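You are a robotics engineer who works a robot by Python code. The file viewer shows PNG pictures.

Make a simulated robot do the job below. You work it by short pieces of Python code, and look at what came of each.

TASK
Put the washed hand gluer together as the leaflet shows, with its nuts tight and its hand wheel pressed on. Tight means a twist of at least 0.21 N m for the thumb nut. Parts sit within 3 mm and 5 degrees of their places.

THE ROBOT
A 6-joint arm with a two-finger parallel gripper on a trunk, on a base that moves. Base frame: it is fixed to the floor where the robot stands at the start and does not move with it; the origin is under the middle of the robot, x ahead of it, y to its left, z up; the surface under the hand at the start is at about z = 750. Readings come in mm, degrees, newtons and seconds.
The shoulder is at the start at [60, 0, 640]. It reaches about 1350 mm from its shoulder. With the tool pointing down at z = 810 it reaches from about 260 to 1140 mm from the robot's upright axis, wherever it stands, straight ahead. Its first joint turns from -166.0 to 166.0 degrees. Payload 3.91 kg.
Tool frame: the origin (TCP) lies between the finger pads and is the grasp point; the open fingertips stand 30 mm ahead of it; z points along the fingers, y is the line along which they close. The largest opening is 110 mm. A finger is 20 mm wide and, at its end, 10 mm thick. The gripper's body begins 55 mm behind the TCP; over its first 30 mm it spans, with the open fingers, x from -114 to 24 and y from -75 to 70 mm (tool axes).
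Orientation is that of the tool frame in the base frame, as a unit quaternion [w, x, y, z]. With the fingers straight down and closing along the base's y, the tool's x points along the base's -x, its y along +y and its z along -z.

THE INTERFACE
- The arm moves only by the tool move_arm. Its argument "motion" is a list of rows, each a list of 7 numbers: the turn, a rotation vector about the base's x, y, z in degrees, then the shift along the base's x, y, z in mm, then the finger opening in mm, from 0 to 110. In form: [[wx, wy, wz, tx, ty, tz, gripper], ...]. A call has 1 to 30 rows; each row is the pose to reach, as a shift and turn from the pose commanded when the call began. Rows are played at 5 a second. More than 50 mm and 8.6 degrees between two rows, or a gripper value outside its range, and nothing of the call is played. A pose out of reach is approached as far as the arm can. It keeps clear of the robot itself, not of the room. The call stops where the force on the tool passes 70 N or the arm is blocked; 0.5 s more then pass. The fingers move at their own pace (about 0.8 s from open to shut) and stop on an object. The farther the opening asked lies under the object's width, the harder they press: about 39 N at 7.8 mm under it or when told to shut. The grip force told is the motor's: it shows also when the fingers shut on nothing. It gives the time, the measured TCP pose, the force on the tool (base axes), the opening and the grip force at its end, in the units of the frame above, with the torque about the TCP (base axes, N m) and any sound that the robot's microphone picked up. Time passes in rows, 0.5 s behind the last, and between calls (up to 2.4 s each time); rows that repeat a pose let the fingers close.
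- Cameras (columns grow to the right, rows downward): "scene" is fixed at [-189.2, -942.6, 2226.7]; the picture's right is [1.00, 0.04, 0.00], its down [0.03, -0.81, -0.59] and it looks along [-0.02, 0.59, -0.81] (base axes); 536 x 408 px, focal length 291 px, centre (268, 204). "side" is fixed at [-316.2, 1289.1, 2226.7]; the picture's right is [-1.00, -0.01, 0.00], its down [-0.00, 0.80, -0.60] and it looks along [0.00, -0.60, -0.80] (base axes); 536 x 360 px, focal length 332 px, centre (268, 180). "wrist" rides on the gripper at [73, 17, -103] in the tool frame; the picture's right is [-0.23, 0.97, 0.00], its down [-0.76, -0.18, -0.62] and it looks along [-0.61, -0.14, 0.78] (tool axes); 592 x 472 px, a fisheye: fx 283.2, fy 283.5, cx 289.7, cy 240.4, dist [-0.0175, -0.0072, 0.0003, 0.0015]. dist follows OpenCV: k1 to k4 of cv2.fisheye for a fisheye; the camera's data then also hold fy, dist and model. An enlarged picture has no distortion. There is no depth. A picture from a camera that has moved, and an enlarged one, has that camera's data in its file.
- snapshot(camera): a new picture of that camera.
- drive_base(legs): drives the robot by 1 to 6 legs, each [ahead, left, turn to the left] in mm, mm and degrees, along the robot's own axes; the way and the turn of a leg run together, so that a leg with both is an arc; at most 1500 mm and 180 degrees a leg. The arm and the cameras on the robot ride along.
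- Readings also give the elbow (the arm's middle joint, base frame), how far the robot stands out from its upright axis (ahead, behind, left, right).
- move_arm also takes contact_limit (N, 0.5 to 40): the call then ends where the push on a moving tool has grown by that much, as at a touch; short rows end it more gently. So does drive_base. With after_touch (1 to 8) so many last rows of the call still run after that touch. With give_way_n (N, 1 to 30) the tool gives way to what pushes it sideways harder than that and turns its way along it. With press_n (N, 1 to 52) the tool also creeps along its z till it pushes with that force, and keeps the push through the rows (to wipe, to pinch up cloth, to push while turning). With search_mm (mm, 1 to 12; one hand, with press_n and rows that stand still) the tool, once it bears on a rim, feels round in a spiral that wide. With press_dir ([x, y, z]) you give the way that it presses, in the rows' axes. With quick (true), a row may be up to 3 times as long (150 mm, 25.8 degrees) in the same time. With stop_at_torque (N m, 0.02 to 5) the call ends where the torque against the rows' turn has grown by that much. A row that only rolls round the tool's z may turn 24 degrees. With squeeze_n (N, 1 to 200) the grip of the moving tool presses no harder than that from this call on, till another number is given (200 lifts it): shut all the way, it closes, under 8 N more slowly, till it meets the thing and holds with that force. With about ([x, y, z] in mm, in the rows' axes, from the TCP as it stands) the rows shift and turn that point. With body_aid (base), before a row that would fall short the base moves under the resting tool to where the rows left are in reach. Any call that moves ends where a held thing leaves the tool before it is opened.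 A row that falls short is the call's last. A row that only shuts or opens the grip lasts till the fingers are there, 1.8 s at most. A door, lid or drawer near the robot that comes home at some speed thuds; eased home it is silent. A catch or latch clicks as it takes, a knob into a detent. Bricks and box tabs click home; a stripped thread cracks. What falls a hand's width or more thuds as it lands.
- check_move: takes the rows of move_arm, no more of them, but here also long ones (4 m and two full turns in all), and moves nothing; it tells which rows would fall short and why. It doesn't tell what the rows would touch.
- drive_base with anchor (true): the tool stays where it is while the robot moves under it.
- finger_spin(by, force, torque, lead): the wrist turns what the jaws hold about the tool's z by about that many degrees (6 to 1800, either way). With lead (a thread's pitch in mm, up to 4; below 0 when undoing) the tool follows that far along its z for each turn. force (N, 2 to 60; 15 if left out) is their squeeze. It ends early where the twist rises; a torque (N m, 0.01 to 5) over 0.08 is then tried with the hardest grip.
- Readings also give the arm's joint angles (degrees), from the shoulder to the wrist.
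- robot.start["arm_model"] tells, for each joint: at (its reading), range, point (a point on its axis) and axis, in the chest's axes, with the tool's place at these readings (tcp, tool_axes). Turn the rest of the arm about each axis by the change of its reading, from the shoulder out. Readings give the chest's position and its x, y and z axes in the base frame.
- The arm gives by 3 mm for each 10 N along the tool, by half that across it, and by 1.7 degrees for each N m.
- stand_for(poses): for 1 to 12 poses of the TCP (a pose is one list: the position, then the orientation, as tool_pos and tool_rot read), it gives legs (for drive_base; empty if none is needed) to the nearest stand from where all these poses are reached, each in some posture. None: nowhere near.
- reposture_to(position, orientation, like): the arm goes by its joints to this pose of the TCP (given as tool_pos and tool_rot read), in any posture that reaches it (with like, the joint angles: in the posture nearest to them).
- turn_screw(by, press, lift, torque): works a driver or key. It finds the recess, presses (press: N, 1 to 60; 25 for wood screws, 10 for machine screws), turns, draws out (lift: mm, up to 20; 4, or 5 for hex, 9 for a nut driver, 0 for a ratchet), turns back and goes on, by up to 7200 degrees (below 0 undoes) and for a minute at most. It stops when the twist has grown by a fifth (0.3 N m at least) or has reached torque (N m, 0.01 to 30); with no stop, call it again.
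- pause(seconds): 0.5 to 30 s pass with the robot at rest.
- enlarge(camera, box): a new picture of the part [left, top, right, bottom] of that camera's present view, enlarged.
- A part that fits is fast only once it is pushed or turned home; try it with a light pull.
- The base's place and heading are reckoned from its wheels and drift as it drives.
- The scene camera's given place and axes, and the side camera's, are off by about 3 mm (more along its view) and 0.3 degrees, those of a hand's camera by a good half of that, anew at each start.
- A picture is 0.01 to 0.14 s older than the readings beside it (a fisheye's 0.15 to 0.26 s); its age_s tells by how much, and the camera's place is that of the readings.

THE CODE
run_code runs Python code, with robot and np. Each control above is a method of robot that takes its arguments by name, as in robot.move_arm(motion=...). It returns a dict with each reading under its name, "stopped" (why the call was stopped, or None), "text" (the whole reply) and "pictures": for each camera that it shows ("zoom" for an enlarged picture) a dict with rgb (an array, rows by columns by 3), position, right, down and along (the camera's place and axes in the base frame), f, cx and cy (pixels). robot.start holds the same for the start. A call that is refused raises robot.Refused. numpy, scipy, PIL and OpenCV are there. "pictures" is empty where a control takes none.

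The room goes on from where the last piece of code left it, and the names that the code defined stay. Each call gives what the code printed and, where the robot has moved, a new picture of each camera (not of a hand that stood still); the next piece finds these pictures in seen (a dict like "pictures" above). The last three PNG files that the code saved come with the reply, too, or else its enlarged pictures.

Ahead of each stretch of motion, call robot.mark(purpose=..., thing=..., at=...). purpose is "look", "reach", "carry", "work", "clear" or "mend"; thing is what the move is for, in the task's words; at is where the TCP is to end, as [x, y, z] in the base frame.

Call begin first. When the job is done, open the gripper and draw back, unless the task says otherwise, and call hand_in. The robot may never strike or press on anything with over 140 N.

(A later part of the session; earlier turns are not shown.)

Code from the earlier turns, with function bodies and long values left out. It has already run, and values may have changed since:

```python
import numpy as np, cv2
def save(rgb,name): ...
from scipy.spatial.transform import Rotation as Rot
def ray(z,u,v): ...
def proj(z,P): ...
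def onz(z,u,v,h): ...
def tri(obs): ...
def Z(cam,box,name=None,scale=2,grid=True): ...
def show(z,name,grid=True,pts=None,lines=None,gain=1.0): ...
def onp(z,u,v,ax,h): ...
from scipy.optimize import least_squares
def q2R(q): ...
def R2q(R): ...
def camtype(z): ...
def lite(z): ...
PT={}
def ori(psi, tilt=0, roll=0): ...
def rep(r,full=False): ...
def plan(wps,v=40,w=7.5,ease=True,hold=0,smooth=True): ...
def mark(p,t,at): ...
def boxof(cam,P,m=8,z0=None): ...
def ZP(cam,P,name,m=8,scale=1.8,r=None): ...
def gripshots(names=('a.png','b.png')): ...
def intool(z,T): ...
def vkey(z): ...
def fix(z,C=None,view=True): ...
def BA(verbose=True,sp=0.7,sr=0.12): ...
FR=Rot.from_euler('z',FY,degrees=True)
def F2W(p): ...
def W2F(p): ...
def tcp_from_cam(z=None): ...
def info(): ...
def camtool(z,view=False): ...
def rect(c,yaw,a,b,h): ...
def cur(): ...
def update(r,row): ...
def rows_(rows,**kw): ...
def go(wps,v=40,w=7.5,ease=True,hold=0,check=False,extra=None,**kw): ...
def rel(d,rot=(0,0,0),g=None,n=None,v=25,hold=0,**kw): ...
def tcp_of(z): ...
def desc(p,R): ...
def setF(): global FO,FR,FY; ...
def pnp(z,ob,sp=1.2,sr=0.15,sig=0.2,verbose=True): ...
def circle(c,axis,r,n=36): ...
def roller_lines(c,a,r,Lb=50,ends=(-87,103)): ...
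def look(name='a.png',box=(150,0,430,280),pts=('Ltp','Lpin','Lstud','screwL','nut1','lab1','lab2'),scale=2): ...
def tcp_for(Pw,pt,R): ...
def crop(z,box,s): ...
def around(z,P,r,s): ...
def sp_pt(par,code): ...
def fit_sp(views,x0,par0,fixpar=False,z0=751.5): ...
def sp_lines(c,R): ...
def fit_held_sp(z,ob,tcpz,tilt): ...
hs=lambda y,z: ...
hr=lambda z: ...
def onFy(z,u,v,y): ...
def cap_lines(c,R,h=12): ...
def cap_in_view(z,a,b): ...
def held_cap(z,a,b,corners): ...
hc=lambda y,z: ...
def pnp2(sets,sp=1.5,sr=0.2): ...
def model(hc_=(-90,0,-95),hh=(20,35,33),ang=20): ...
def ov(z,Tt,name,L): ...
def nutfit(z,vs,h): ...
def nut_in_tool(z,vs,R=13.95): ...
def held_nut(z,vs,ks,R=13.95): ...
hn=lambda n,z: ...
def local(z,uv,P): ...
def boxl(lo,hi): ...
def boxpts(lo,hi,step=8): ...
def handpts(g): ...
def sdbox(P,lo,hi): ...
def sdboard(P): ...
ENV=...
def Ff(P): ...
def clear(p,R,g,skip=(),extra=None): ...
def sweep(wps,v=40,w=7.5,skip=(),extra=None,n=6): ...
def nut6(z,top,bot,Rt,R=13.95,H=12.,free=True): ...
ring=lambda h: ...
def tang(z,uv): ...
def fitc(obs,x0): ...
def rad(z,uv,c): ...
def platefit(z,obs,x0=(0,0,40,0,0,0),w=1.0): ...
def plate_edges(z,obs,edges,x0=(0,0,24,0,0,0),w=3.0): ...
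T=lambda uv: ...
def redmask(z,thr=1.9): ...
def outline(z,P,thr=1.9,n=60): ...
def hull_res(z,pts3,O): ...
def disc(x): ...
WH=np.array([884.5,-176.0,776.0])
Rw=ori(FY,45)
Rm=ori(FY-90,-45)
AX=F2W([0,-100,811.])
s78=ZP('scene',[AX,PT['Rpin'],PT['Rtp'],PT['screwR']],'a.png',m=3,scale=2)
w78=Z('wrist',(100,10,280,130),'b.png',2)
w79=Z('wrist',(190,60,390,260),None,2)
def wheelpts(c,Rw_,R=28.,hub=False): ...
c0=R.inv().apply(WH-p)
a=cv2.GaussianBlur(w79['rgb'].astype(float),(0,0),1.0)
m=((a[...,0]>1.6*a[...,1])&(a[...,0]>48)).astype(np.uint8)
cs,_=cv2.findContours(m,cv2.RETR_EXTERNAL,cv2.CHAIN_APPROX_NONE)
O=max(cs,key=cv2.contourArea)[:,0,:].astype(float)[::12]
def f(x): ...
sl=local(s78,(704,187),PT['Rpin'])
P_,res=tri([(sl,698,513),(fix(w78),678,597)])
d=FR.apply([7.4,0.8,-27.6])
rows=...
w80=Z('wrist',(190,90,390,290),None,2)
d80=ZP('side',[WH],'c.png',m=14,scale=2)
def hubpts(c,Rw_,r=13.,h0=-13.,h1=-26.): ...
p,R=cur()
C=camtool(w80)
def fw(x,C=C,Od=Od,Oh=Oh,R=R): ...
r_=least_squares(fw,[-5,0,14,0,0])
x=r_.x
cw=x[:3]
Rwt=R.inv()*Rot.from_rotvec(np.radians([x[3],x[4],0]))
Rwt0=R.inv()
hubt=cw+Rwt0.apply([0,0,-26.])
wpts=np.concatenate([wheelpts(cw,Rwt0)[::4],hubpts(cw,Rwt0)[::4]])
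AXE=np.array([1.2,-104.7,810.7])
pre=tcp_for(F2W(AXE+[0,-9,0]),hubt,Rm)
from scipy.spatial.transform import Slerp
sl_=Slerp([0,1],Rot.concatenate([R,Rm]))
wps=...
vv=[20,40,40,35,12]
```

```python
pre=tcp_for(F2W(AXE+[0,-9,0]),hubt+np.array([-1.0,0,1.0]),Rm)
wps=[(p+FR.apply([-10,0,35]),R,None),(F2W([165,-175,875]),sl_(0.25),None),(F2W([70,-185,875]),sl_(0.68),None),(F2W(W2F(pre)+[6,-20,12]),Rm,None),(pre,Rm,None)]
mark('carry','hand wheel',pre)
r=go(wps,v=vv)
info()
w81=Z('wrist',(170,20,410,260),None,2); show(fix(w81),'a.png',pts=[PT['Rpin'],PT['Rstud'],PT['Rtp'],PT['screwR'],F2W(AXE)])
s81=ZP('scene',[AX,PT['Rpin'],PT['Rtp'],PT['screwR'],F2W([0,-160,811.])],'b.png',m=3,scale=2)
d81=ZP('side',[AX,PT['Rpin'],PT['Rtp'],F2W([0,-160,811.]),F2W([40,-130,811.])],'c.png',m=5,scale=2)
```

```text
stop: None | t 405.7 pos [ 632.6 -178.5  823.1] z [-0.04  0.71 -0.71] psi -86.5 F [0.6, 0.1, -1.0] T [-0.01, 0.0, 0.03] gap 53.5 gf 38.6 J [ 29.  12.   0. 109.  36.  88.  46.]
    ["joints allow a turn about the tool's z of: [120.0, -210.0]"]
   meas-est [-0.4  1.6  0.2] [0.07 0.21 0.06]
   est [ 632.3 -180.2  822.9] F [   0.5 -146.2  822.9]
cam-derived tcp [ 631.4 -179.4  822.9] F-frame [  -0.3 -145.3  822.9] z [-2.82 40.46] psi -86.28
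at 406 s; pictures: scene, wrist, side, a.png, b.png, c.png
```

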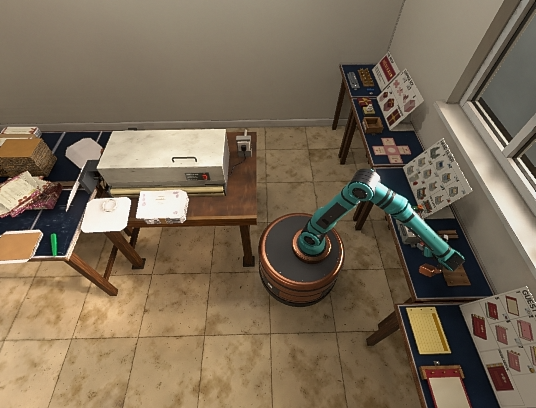

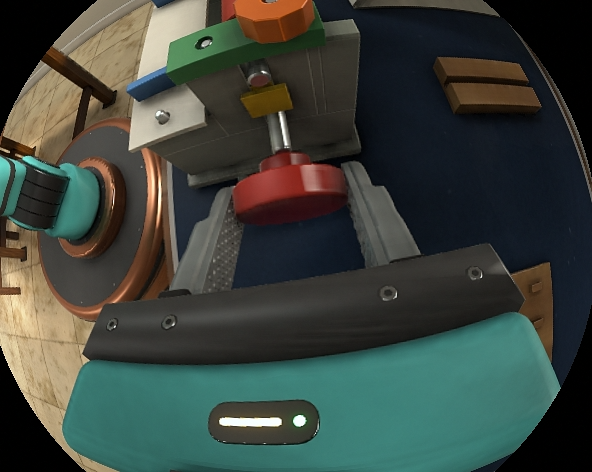

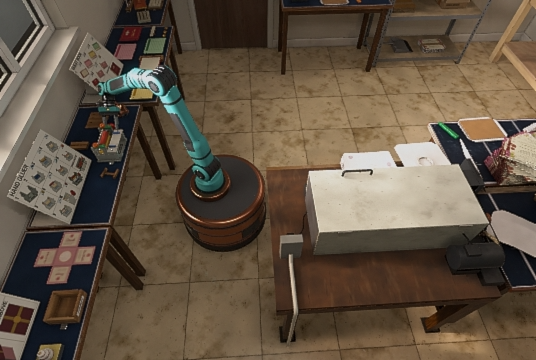

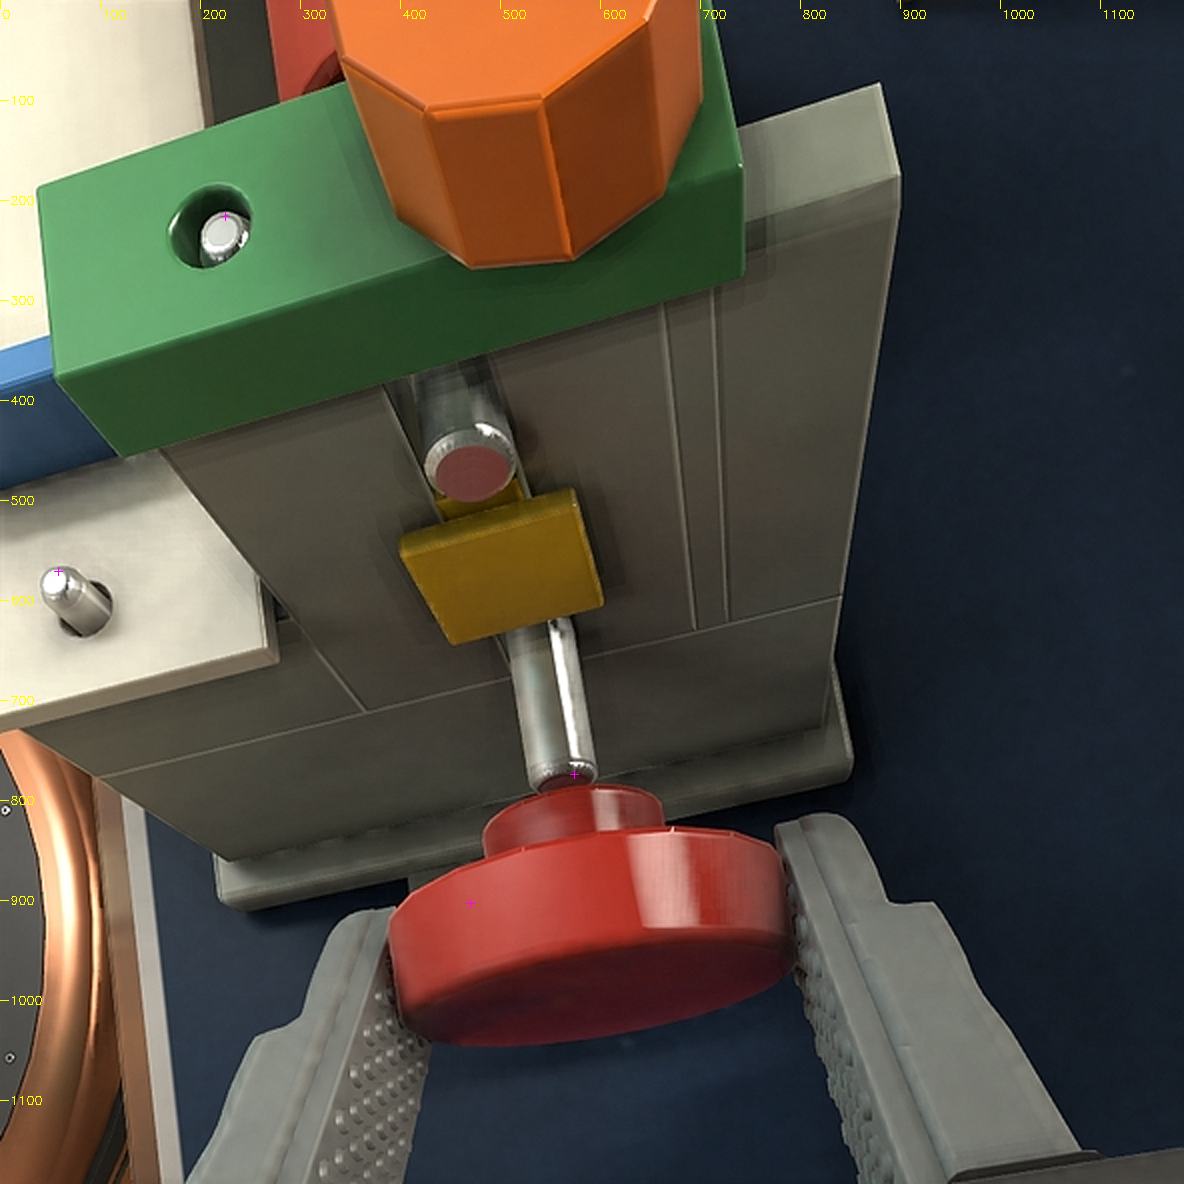

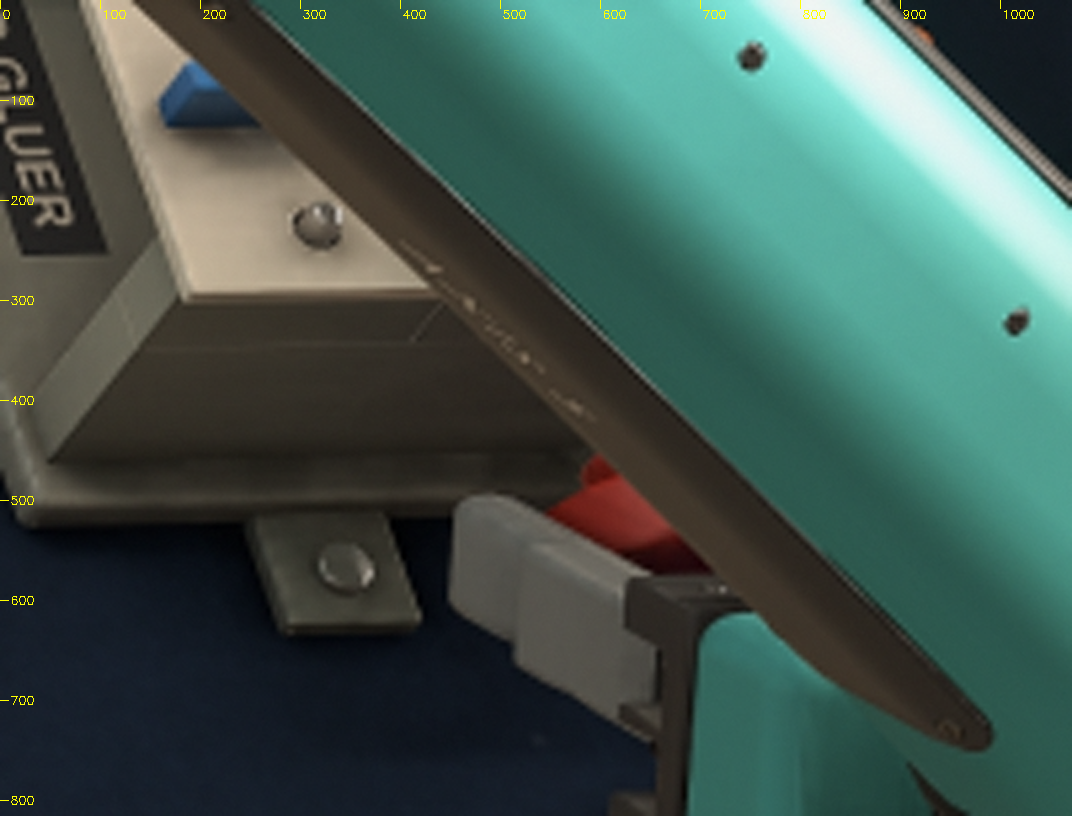

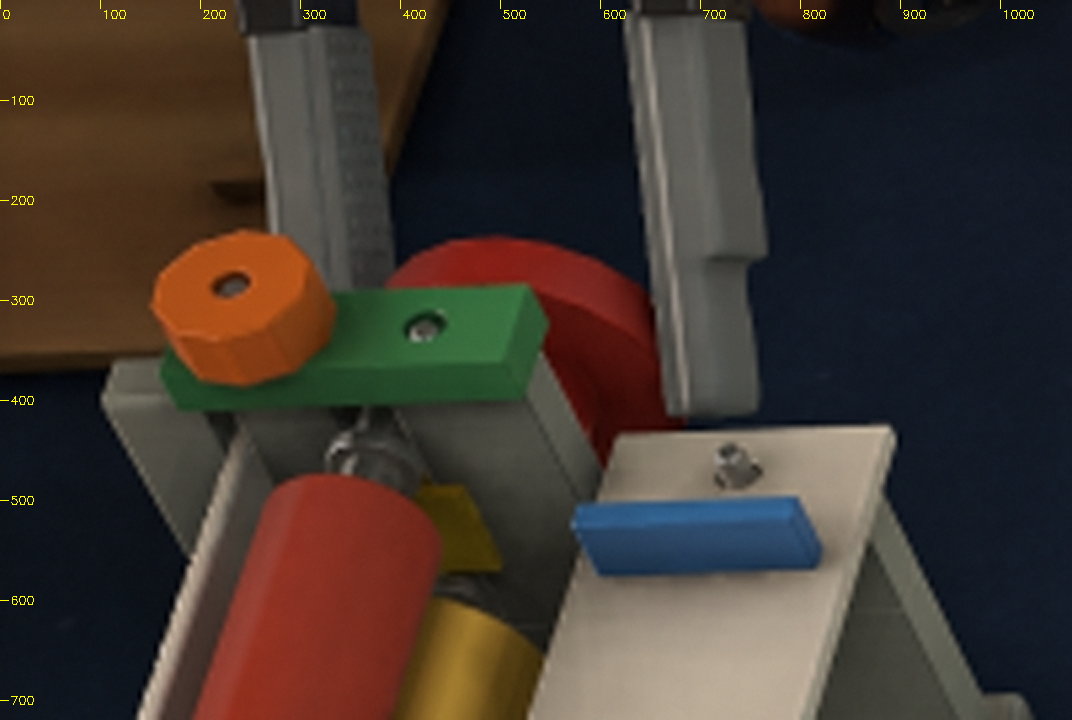

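```python
w82=Z('wrist',(225,105,355,235),'a.png',2)
w83=Z('wrist',(120,0,380,200),'b.png',2)
d82=ZP('side',[F2W([0,-130,820.])],'c.png',m=7,scale=2)
```

```text
at 406 s; pictures: a.png, b.png, c.png
```

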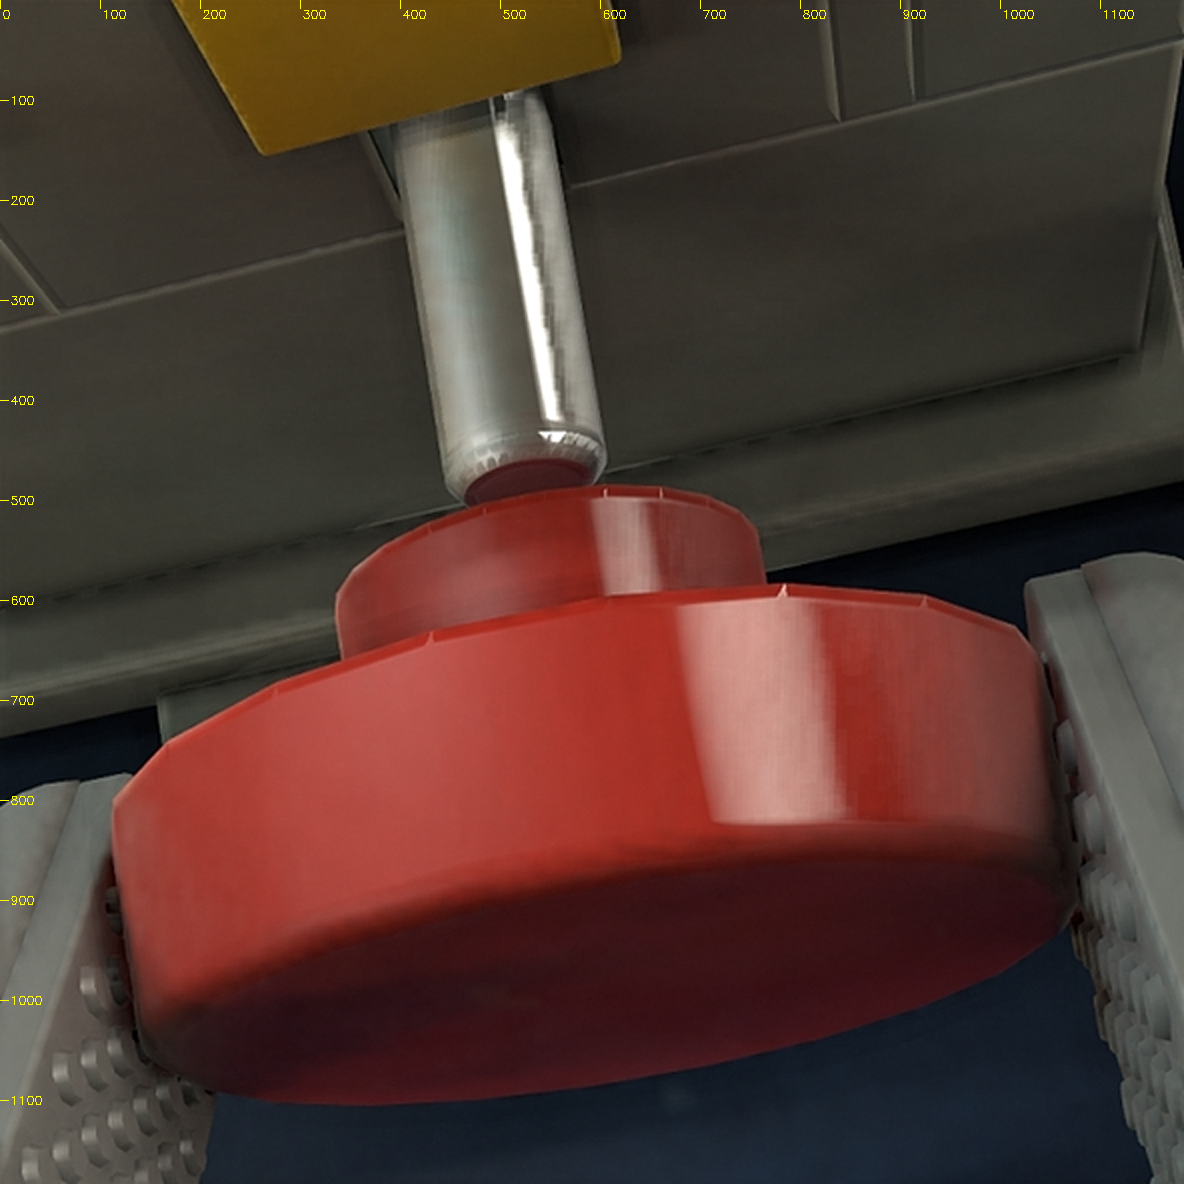

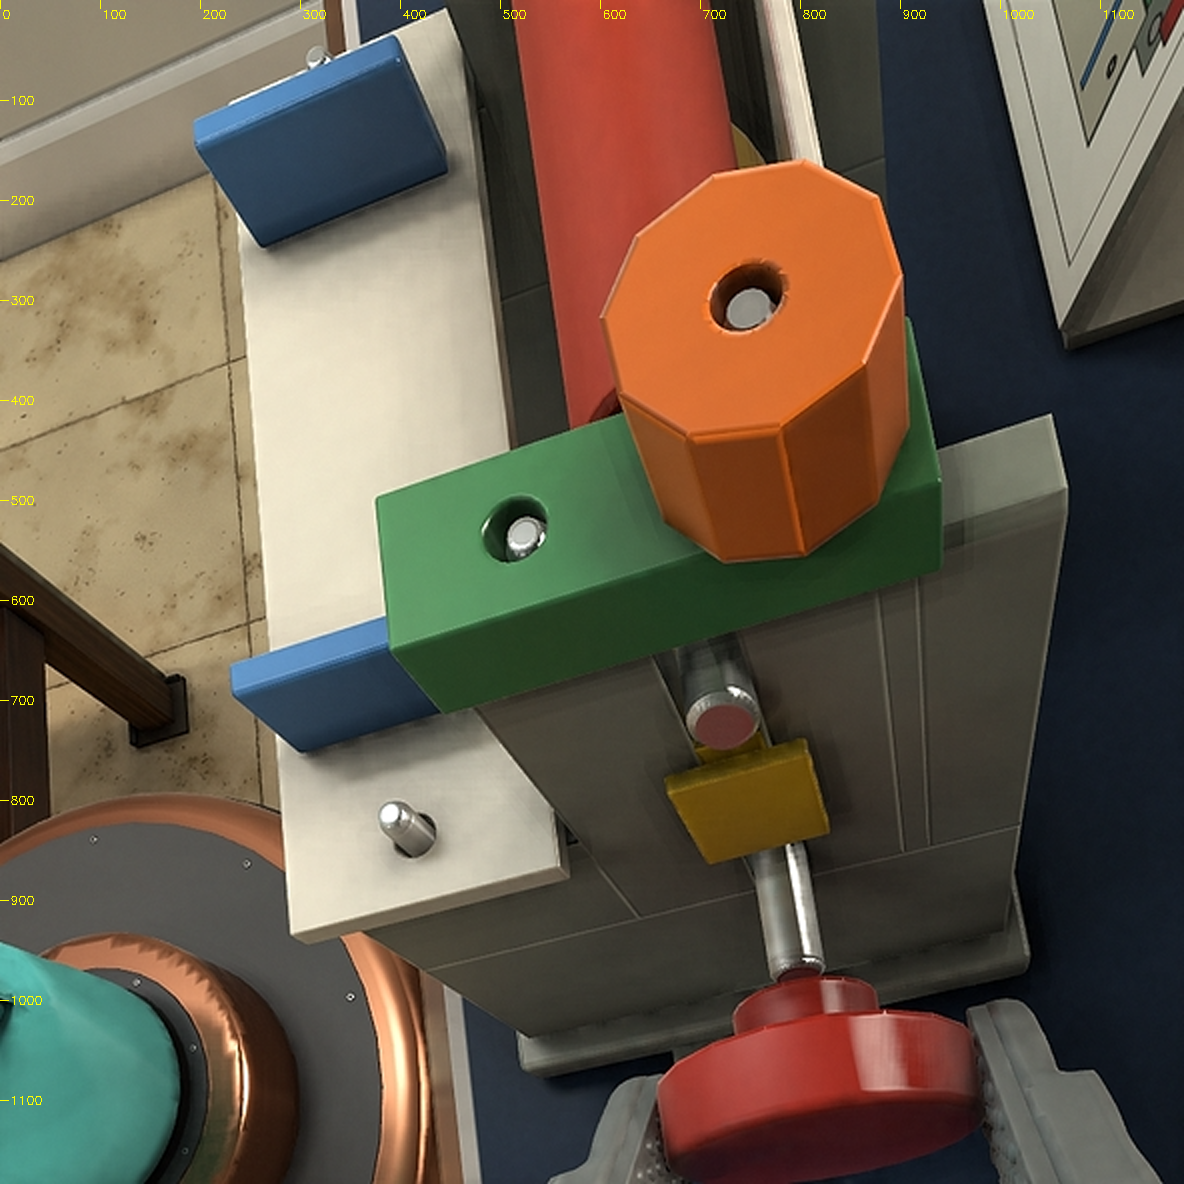

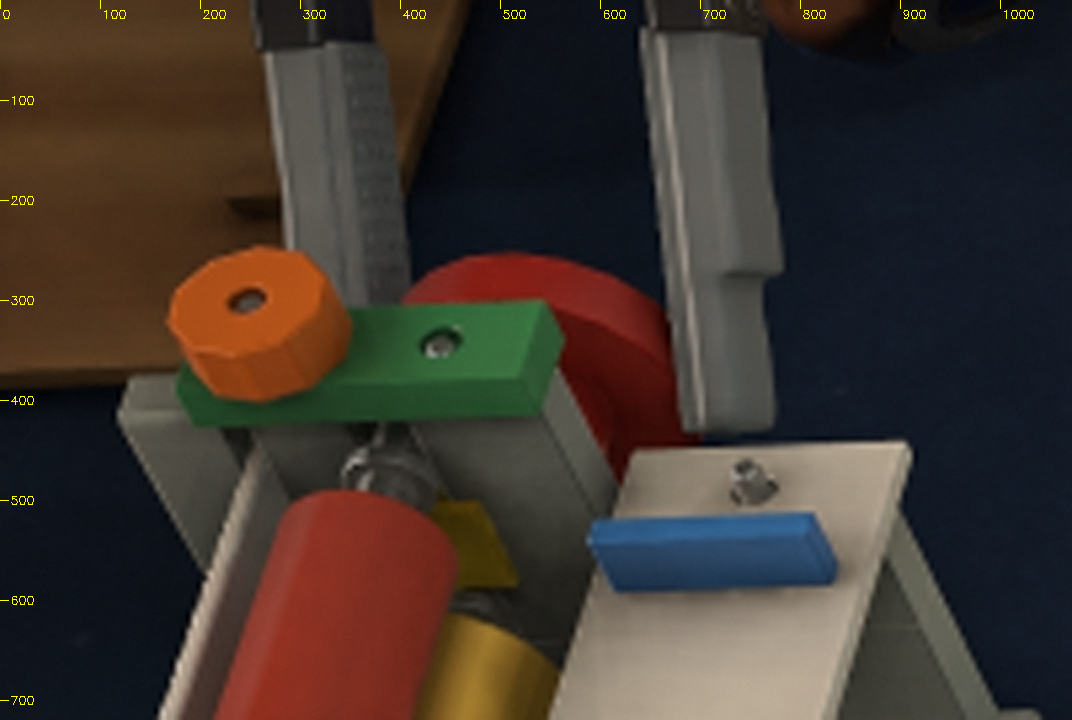

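```python
pp,RR=pnp2([(w83,{'Rstud':(748,309),'Rpin':(523,535),'Rtp':(392,812),'Ltp':(316,56)},0.2)],sp=2,sr=0.25)
sl=local(s78,(704,187),PT['Rpin'])
P_,res=tri([(sl,698,513),(fix(w78),678,597),(fix(w82),530,483)]); print('axle end',W2F(P_),res)
P_,res=tri([(sl,698,513),(fix(w82),530,483)]); print('axle end',W2F(P_),res)
# axle line from silhouettes in many wrist views
def axfit(obs):
    L=[tang(z,uv) for z,uv in obs]
    r=least_squares(lambda x:[abs(n@x[:2]-c)-x[2] for n,c in L],[1,811,5]); print('axle x,z,r',r.x.round(2),r.fun.round(2)); return r.x
def tang2(zf,uv):
    o,d=ray(zf,*uv); o=Ff(o)[0]; d=FR.inv().apply(d); o2=o[[0,2]]; d2=d[[0,2]]/np.linalg.norm(d[[0,2]]); n=np.array([-d2[1],d2[0]]); return n,n@o2
L=[tang2(fix(w82),uv) for uv in ((403,230),(442,460),(565,200),(603,435))]+[tang2(fix(w78),uv) for uv in ((651,612),(690,700),(712,595),(750,682))]+[tang2(sl,uv) for uv in ((628,420),(662,500),(690,400),(724,490))]
r_=least_squares(lambda x:[abs(n@x[:2]-c)-x[2] for n,c in L],[1,811,5]); print('axle x,z,r',r_.x.round(2),r_.fun.round(2))
# wheel
Wz=fix(w82); dl=local(d82,(440,345),PT['Rpin']); print([(n,np.round(proj(dl,PT[n]))) for n in ('Rstud','Rtp')])
Vv=[(113,802),(170,740),(275,688),(431,632),(607,597),(786,584),(925,596),(1017,628)]
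Ow=np.array([(126,920),(136,1010),(220,1093),(300,1103),(400,1105),(520,1097),(640,1081),(760,1055),(880,1019),(980,978),(1060,928)],float)
Oh2=np.array([(337,600),(352,570),(384,548),(430,526),(485,507),(545,493),(605,485),(662,487),(710,495),(745,511),(760,535),(765,575),(341,650)],float)
Os=np.array([(410,292),(440,268),(475,256),(510,253),(550,257),(590,268),(630,287),(660,305)],float)
def model(x):
    c=F2W(x[:3]); Rq=FR*Rot.from_rotvec(np.radians([x[3],0,x[4]]))*Rot.from_euler('x',90,degrees=True); return c,Rq
def fw(x,ws=1.0,fixR=None):
    c,Rq=model(x); Rr=x[6]
    a=np.radians(x[5]+18*np.arange(8)*sg); V=c+Rq.apply(np.stack([(Rr-0.5)*np.cos(a),(Rr-0.5)*np.sin(a),np.full(8,-x[7])],1))
    e=[(proj(Wz,V)-np.array(Vv)).ravel()/3,hull_res(Wz,wheelpts(c,Rq,Rr-0.15),Ow)/4,hull_res(Wz,hubpts(c,Rq,x[8],-13,-x[9]),Oh2)/3,hull_res(dl,wheelpts(c,Rq,Rr-0.15),Os)/2*ws,x[3:5]/0.7,[(Rr-28)/0.15,(x[7]-13)/0.5,(x[8]-13)/0.4,(x[9]-26)/0.6]]
    return np.concatenate(e)
for ws in (0,1):
    best=None
    for sg in (1,-1):
        for a0 in (20,160):
            r_=least_squares(fw,[0,-138,811,0,0,a0,28,13,13,26],kwargs=dict(ws=ws))
            if best is None or r_.cost<best[0].cost: best=(r_,sg)
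    r_,sg=best; print(ws,sg,r_.x.round(2),round(r_.cost,1),r_.fun[40:48].round(1))
xw=r_.x; c,Rq=model(xw); print('hub end F',W2F(c+Rq.apply([0,0,-xw[9]])),'in tool',RR.inv().apply(c-pp).round(2),RR.inv().apply(Rq.apply([0,0,-1])).round(3))
show(dl,'c.png',lines=[wheelpts(c,Rq)[i*72:(i+1)*72] for i in (0,1,3)]+[hubpts(c,Rq)[:48]],pts=[PT['Rtp'],PT['Rstud']],gain=1.6)
```

```text
res/sig [0.5 0.6 0.3 0.2] corr [ 0.77 -0.39 -0.68  0.15 -0.06 -0.  ] 
   W [ 632.2 -178.8  823.6] F [   0.5 -144.8  823.6] zF(deg) [-0.32 40.67] psiF -89.84
axle end [   0.94 -104.91  811.14] [0.3  0.4  0.42]
axle end [   0.67 -105.52  811.99] [0.02 0.02]
axle x,z,r [  0.58 812.35   4.9 ] [ 0.17  0.03  0.17  0.07 -0.29 -0.12 -0.22 -0.09  0.33 -0.23  0.12  0.06]
[('Rstud', array([250., 304.])), ('Rtp', array([744., 469.]))]
0 -1 [   1.24 -138.66  814.25    0.21    0.24  149.67   28.     13.21   12.94   26.07] 20.1 [-0. -0. -0. -0. -0. -0. -0. -0.]
1 -1 [   0.77 -137.62  810.6    -0.4     0.23  149.65   28.62   13.22   13.34   26.55] 36.4 [-1.  -0.3  0.1  0.1 -0.2 -0.7 -1.5 -1.1]
hub end F [   0.66 -111.07  810.42] in tool [-4.15  0.33 14.24] [ 0.7  -0.    0.71]
at 406 s; pictures: c.png
```

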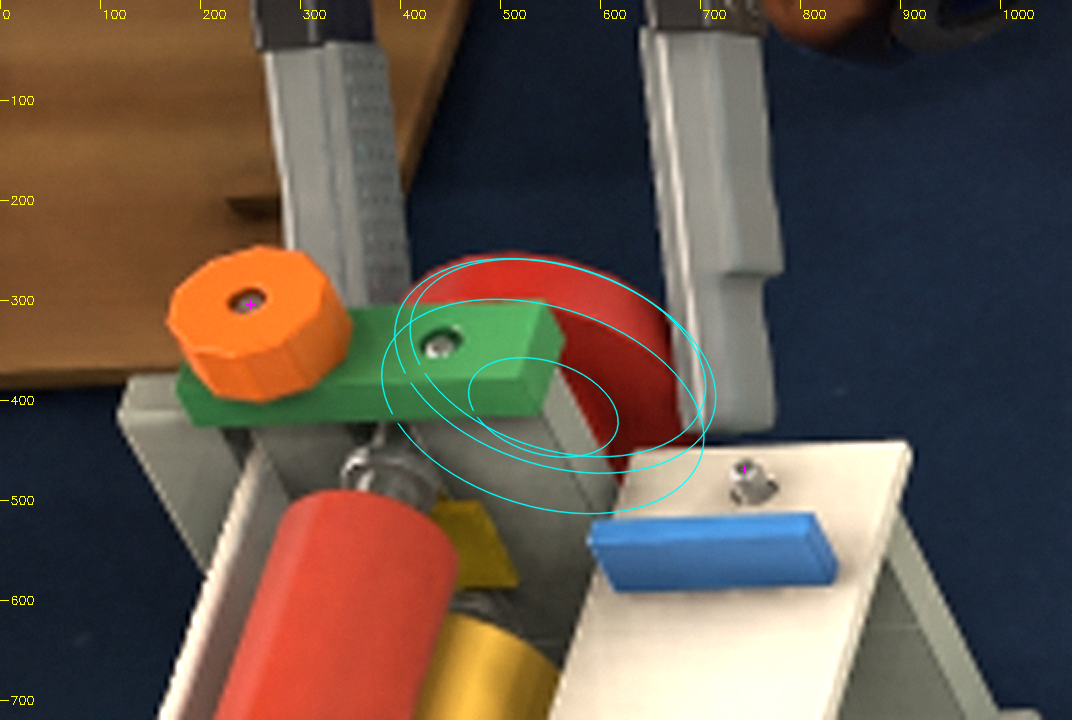

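```python
off=sl['position']-fix(s78)['position']
s82=ZP('scene',[F2W([-8,-125,818.])],None,m=4,scale=2); S=fix(s82); S['position']=S['position']+off
dl=local(d82,(248,301),PT['Rstud'])
def draw(z,name,xs,gain):
    im=np.clip(z['rgb'].astype(float)*gain,0,255).astype(np.uint8).copy()
    for x,col in xs:
        c,Rq=model(x)
        for L in [wheelpts(c,Rq,x[6]-0.15)[i*72:(i+1)*72] for i in (0,2)]+[hubpts(c,Rq,x[8],-13,-x[9])[48:96]]:
            for q in proj(z,L)[::1]: cv2.circle(im,(int(round(q[0])),int(round(q[1]))),1,col,-1)
    save(im,name)
xa=np.array([1.24,-138.66,814.25,0.2,0.2,0,28,13.2,12.94,26.07]); xb=np.array([0.77,-137.62,810.6,0,0.2,0,28.62,13.2,13.34,26.55])
draw(S,'a.png',[(xa,(0,255,0)),(xb,(0,255,255))],1.8)
draw(around(dl,F2W([-5,-130,820.]),200,2.8),'b.png',[(xa,(0,255,0)),(xb,(0,255,255))],1.8)
# at the grasp: wheel against the finger in the side picture
pG=np.array([870.4,-175.6,784.2]); D=fix(d80)
fl=[pG+Rw.apply(np.array(q)) for q in ([-10,37,2],[-10,37,30],[10,37,30],[10,37,2],[10,42,1],[-10,42,1],[-10,42,-55])]
show(D,'c.png',lines=[fl,circle(pG+FR.apply([12,0.5,-7.8]),(0,0,1),28)],gain=2)
```

```text
at 406 s; pictures: a.png, b.png, c.png
```

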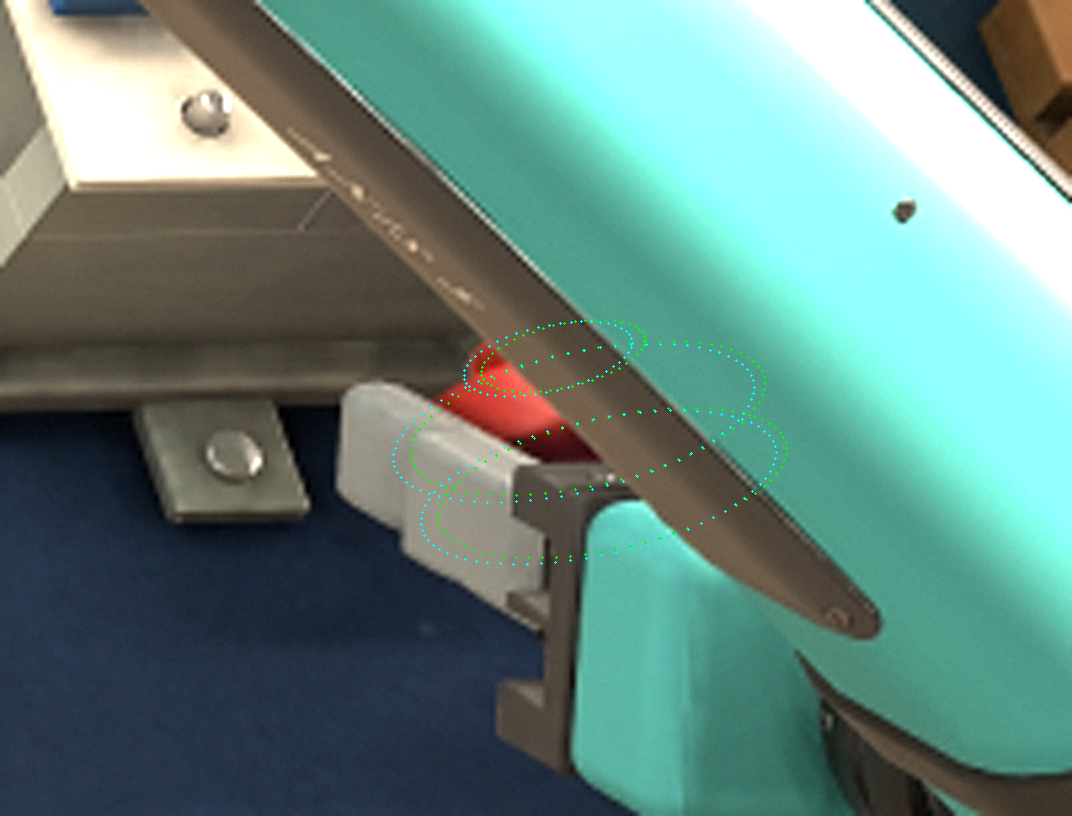

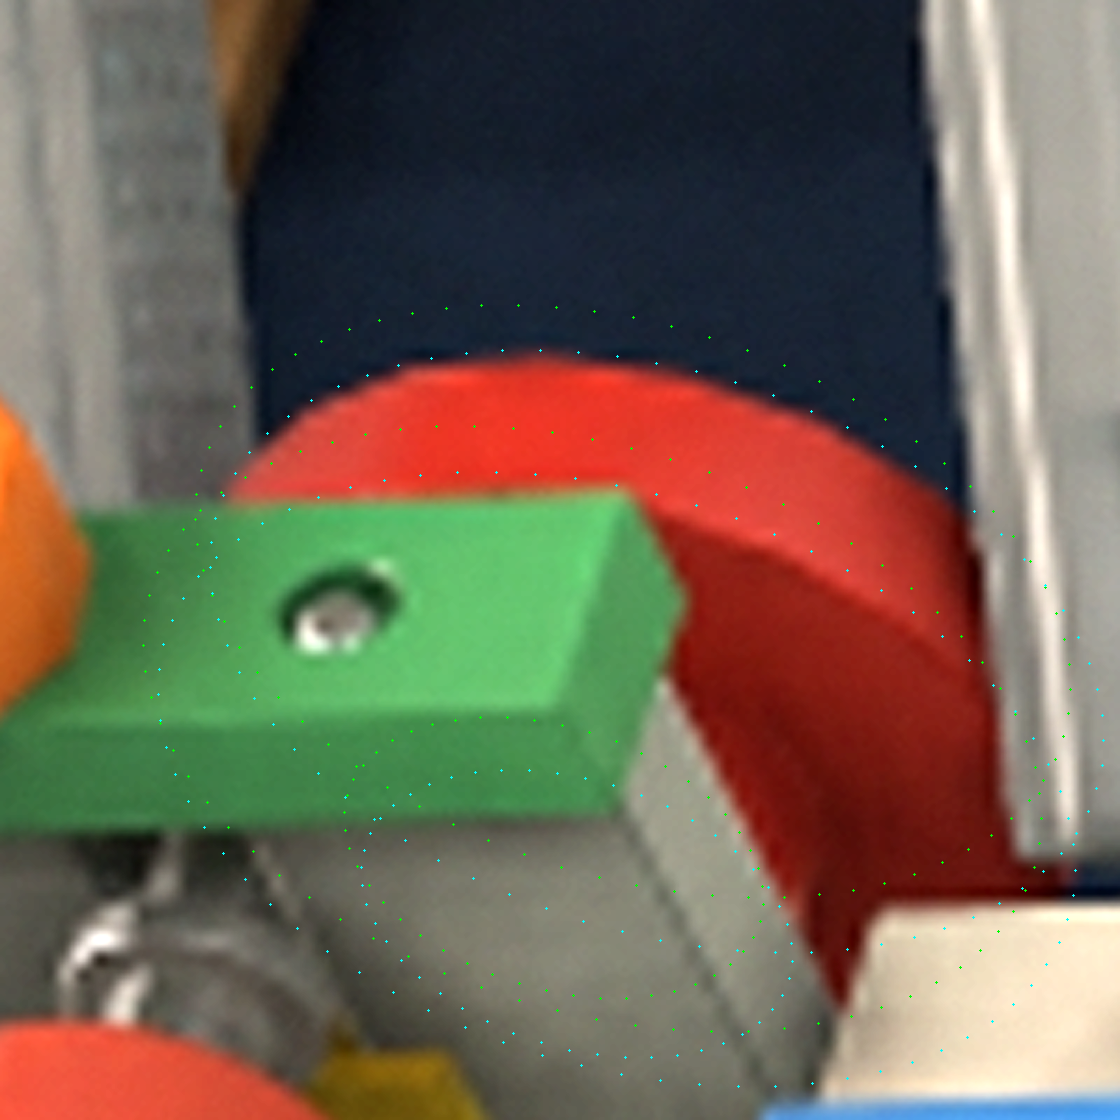

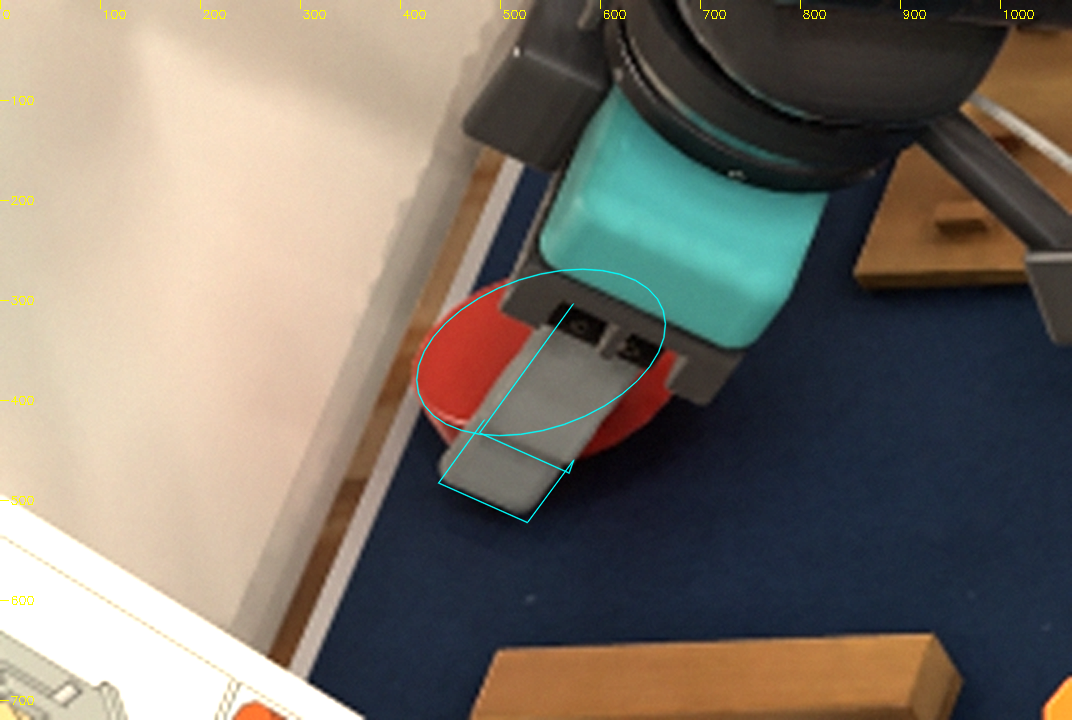

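```python
p0w=cur()[0]
mark('work','hand wheel',p0w+FR.apply([0,19.5,0.7]))
rows=[[0,0,0,*FR.apply([-0.1,y,0.7]),40] for y in (2.5,5,6.5,8,9.5,11,12.5,14,15.5,17,18.5,20)]
r=rows_(rows,contact_limit=5)
print(FR.inv().apply(cur()[0]-p0w), FR.inv().apply(r['ft_force']))
w84=Z('wrist',(225,105,355,235),'a.png',2)
w85=Z('wrist',(120,0,380,200),'b.png',2)
```

```text
stop: None | t 408.5 pos [ 631.2 -160.6  822.7] z [-0.05  0.7  -0.71] psi -86.2 F [-0.3, -0.8, -2.4] T [-0.06, 0.0, 0.01] gap 53.5 gf 39.1 J [ 28.  11.   0. 110.  37.  87.  47.]
    ["joints allow a turn about the tool's z of: [120.0, -220.0]"]
   meas-est [ 0.2 -0.5 -0.7] [-0.03  0.23  0.17]
   est [ 631.  -160.3  823.5] F [   0.5 -126.3  823.5]
[-0.07 19.89  0.56] [-0.35 -0.78 -2.4 ]
at 409 s; pictures: scene, wrist, side, a.png, b.png
```

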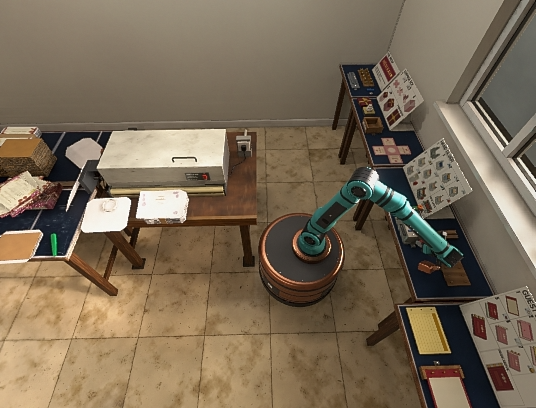

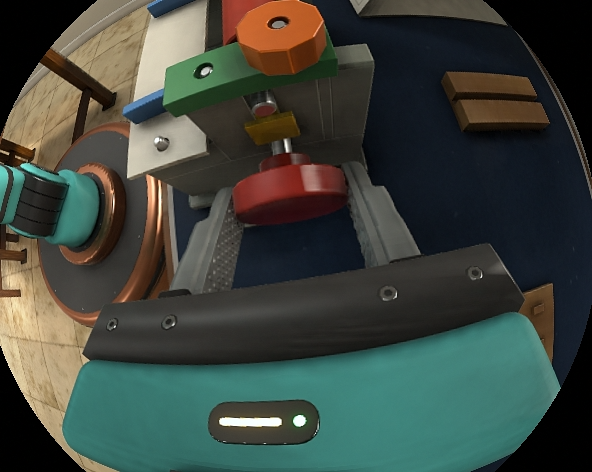

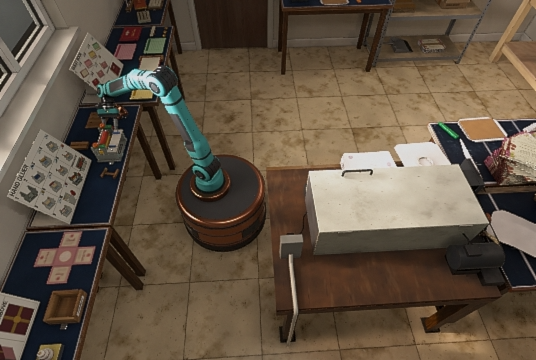

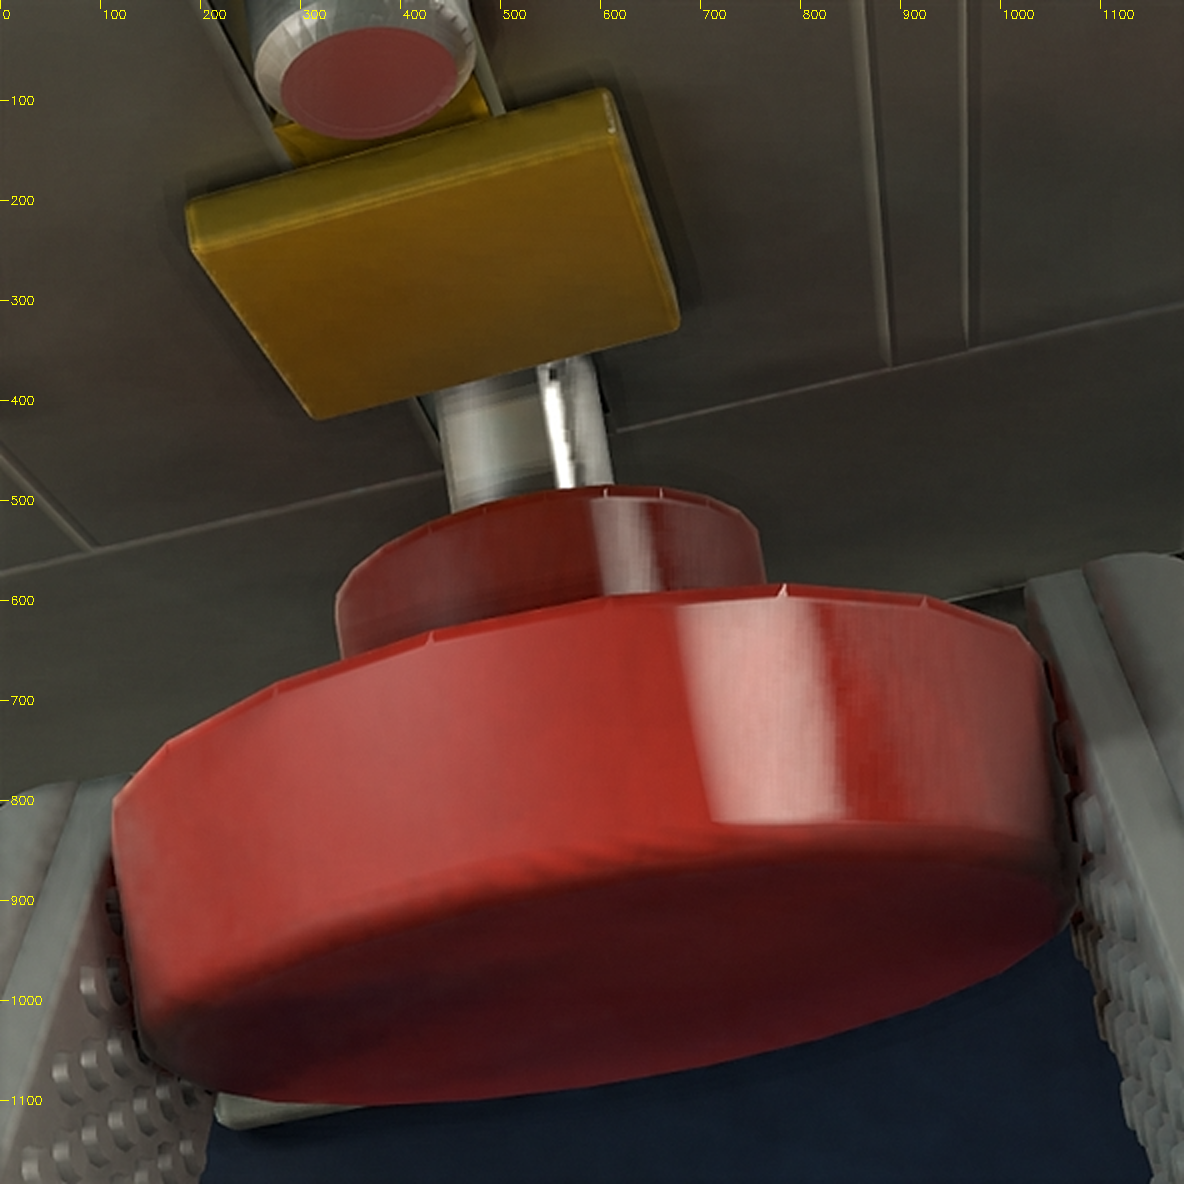

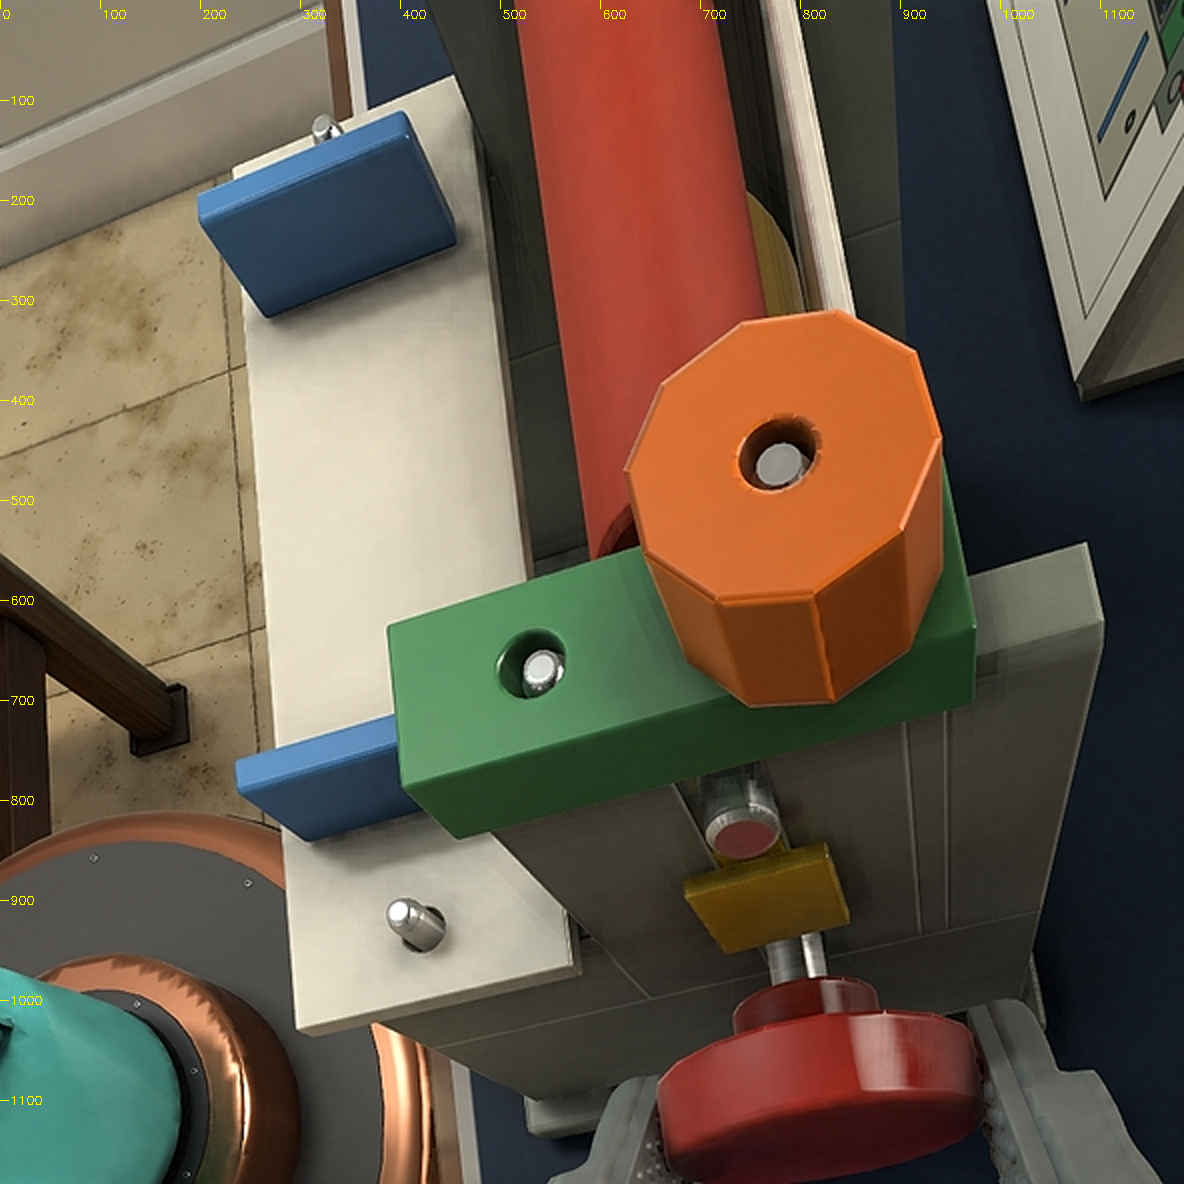

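```python
def wheelpos(z,obs):
    pp,RR=pnp2([(z,obs,0.2)],sp=2,sr=0.25); ct=np.array([-3.9,0.35,13.9]); a=np.array([0.707,0,0.707])
    print('   wheel outer face F',W2F(pp+RR.apply(ct)).round(2),'hub end F',W2F(pp+RR.apply(ct+26.3*a)).round(2)); return pp,RR
wheelpos(w85,{'Rstud':(780,464),'Rpin':(540,666),'Rtp':(401,912),'Ltp':(322,125)})
p1w=cur()[0]
rows=[[0,0,0,*FR.apply([0,y,-0.3-0.08*y]),40] for y in (1,2,3,4,5,6,7)]
r=rows_(rows,contact_limit=8)
print(FR.inv().apply(cur()[0]-p1w), FR.inv().apply(r['ft_force'])); print(r['text'])
w86=Z('wrist',(120,0,380,200),'b.png',2)
```

```text
res/sig [0.1 0.7 0.3 0.3] corr [-0.15  0.7   0.74  0.21 -0.13 -0.07] 
   W [ 630.5 -161.1  822.5] F [  -0.1 -127.   822.5] zF(deg) [-0.37 40.68] psiF -89.85
   wheel outer face F [   0.19 -119.83  809.89] hub end F [  0.12 -93.54 810.  ]
stop: stopped in row 5: the force on the tool changed by as much as was asked; the commanded pose now lies on the row's line, as far along as the tool got | t 410.0 pos [ 631.1 -159.   824.3] z [-0.05  0.7  -0.71] psi -86.4 F [-3.7, -4.2, -0.7] T [-0.09, 0.01, -0.04] gap 53.5 gf 38.7 J [ 28.  11.   0. 110.  37.  87.  47.]
    ["joints allow a turn about the tool's z of: [120.0, -220.0]", 'heard: snap', "stopped in row 5: the force on the tool changed by as much as was asked; the commanded pose now lies on the row's line, as far along as the tool got"]
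   est [ 631.3 -159.6  824.2] F [   0.9 -125.6  824.2]
[0.39 0.71 0.74] [-3.95 -3.96 -0.7 ]
clock: 410.0
tool_pos: [631.1, -159.0, 824.3]
tool_rot: [-0.28, 0.634, 0.673, 0.259]
ft_force: [-3.7, -4.2, -0.7]
ft_torque: [-0.09, 0.01, -0.04]
finger_gap: 53.5
gripper_force: 38.7
joint angles: [27.6, 11.1, 0.0, 109.9, 37.1, 87.1, 47.4]
elbow: [199.4, -76.3, 1211.1]
joints allow a turn about the tool's z of: [120.0, -220.0]
robot x, y, heading: [2.2, 0.5, 0.0]
stands out: [703.0, 305.0, 305.0, 378.0]
chest position: [62.1, -0.8, 638.9]
chest axes: [[1.0, 0.0002, -0.0032], [-0.0002, 1.0, 0.0015], [0.0032, -0.0015, 1.0]]
heard: snap
stopped in row 5: the force on the tool changed by as much as was asked; the commanded pose now lies on the row's line, as far along as the tool got
at 410 s; pictures: scene, wrist, side, b.png
```

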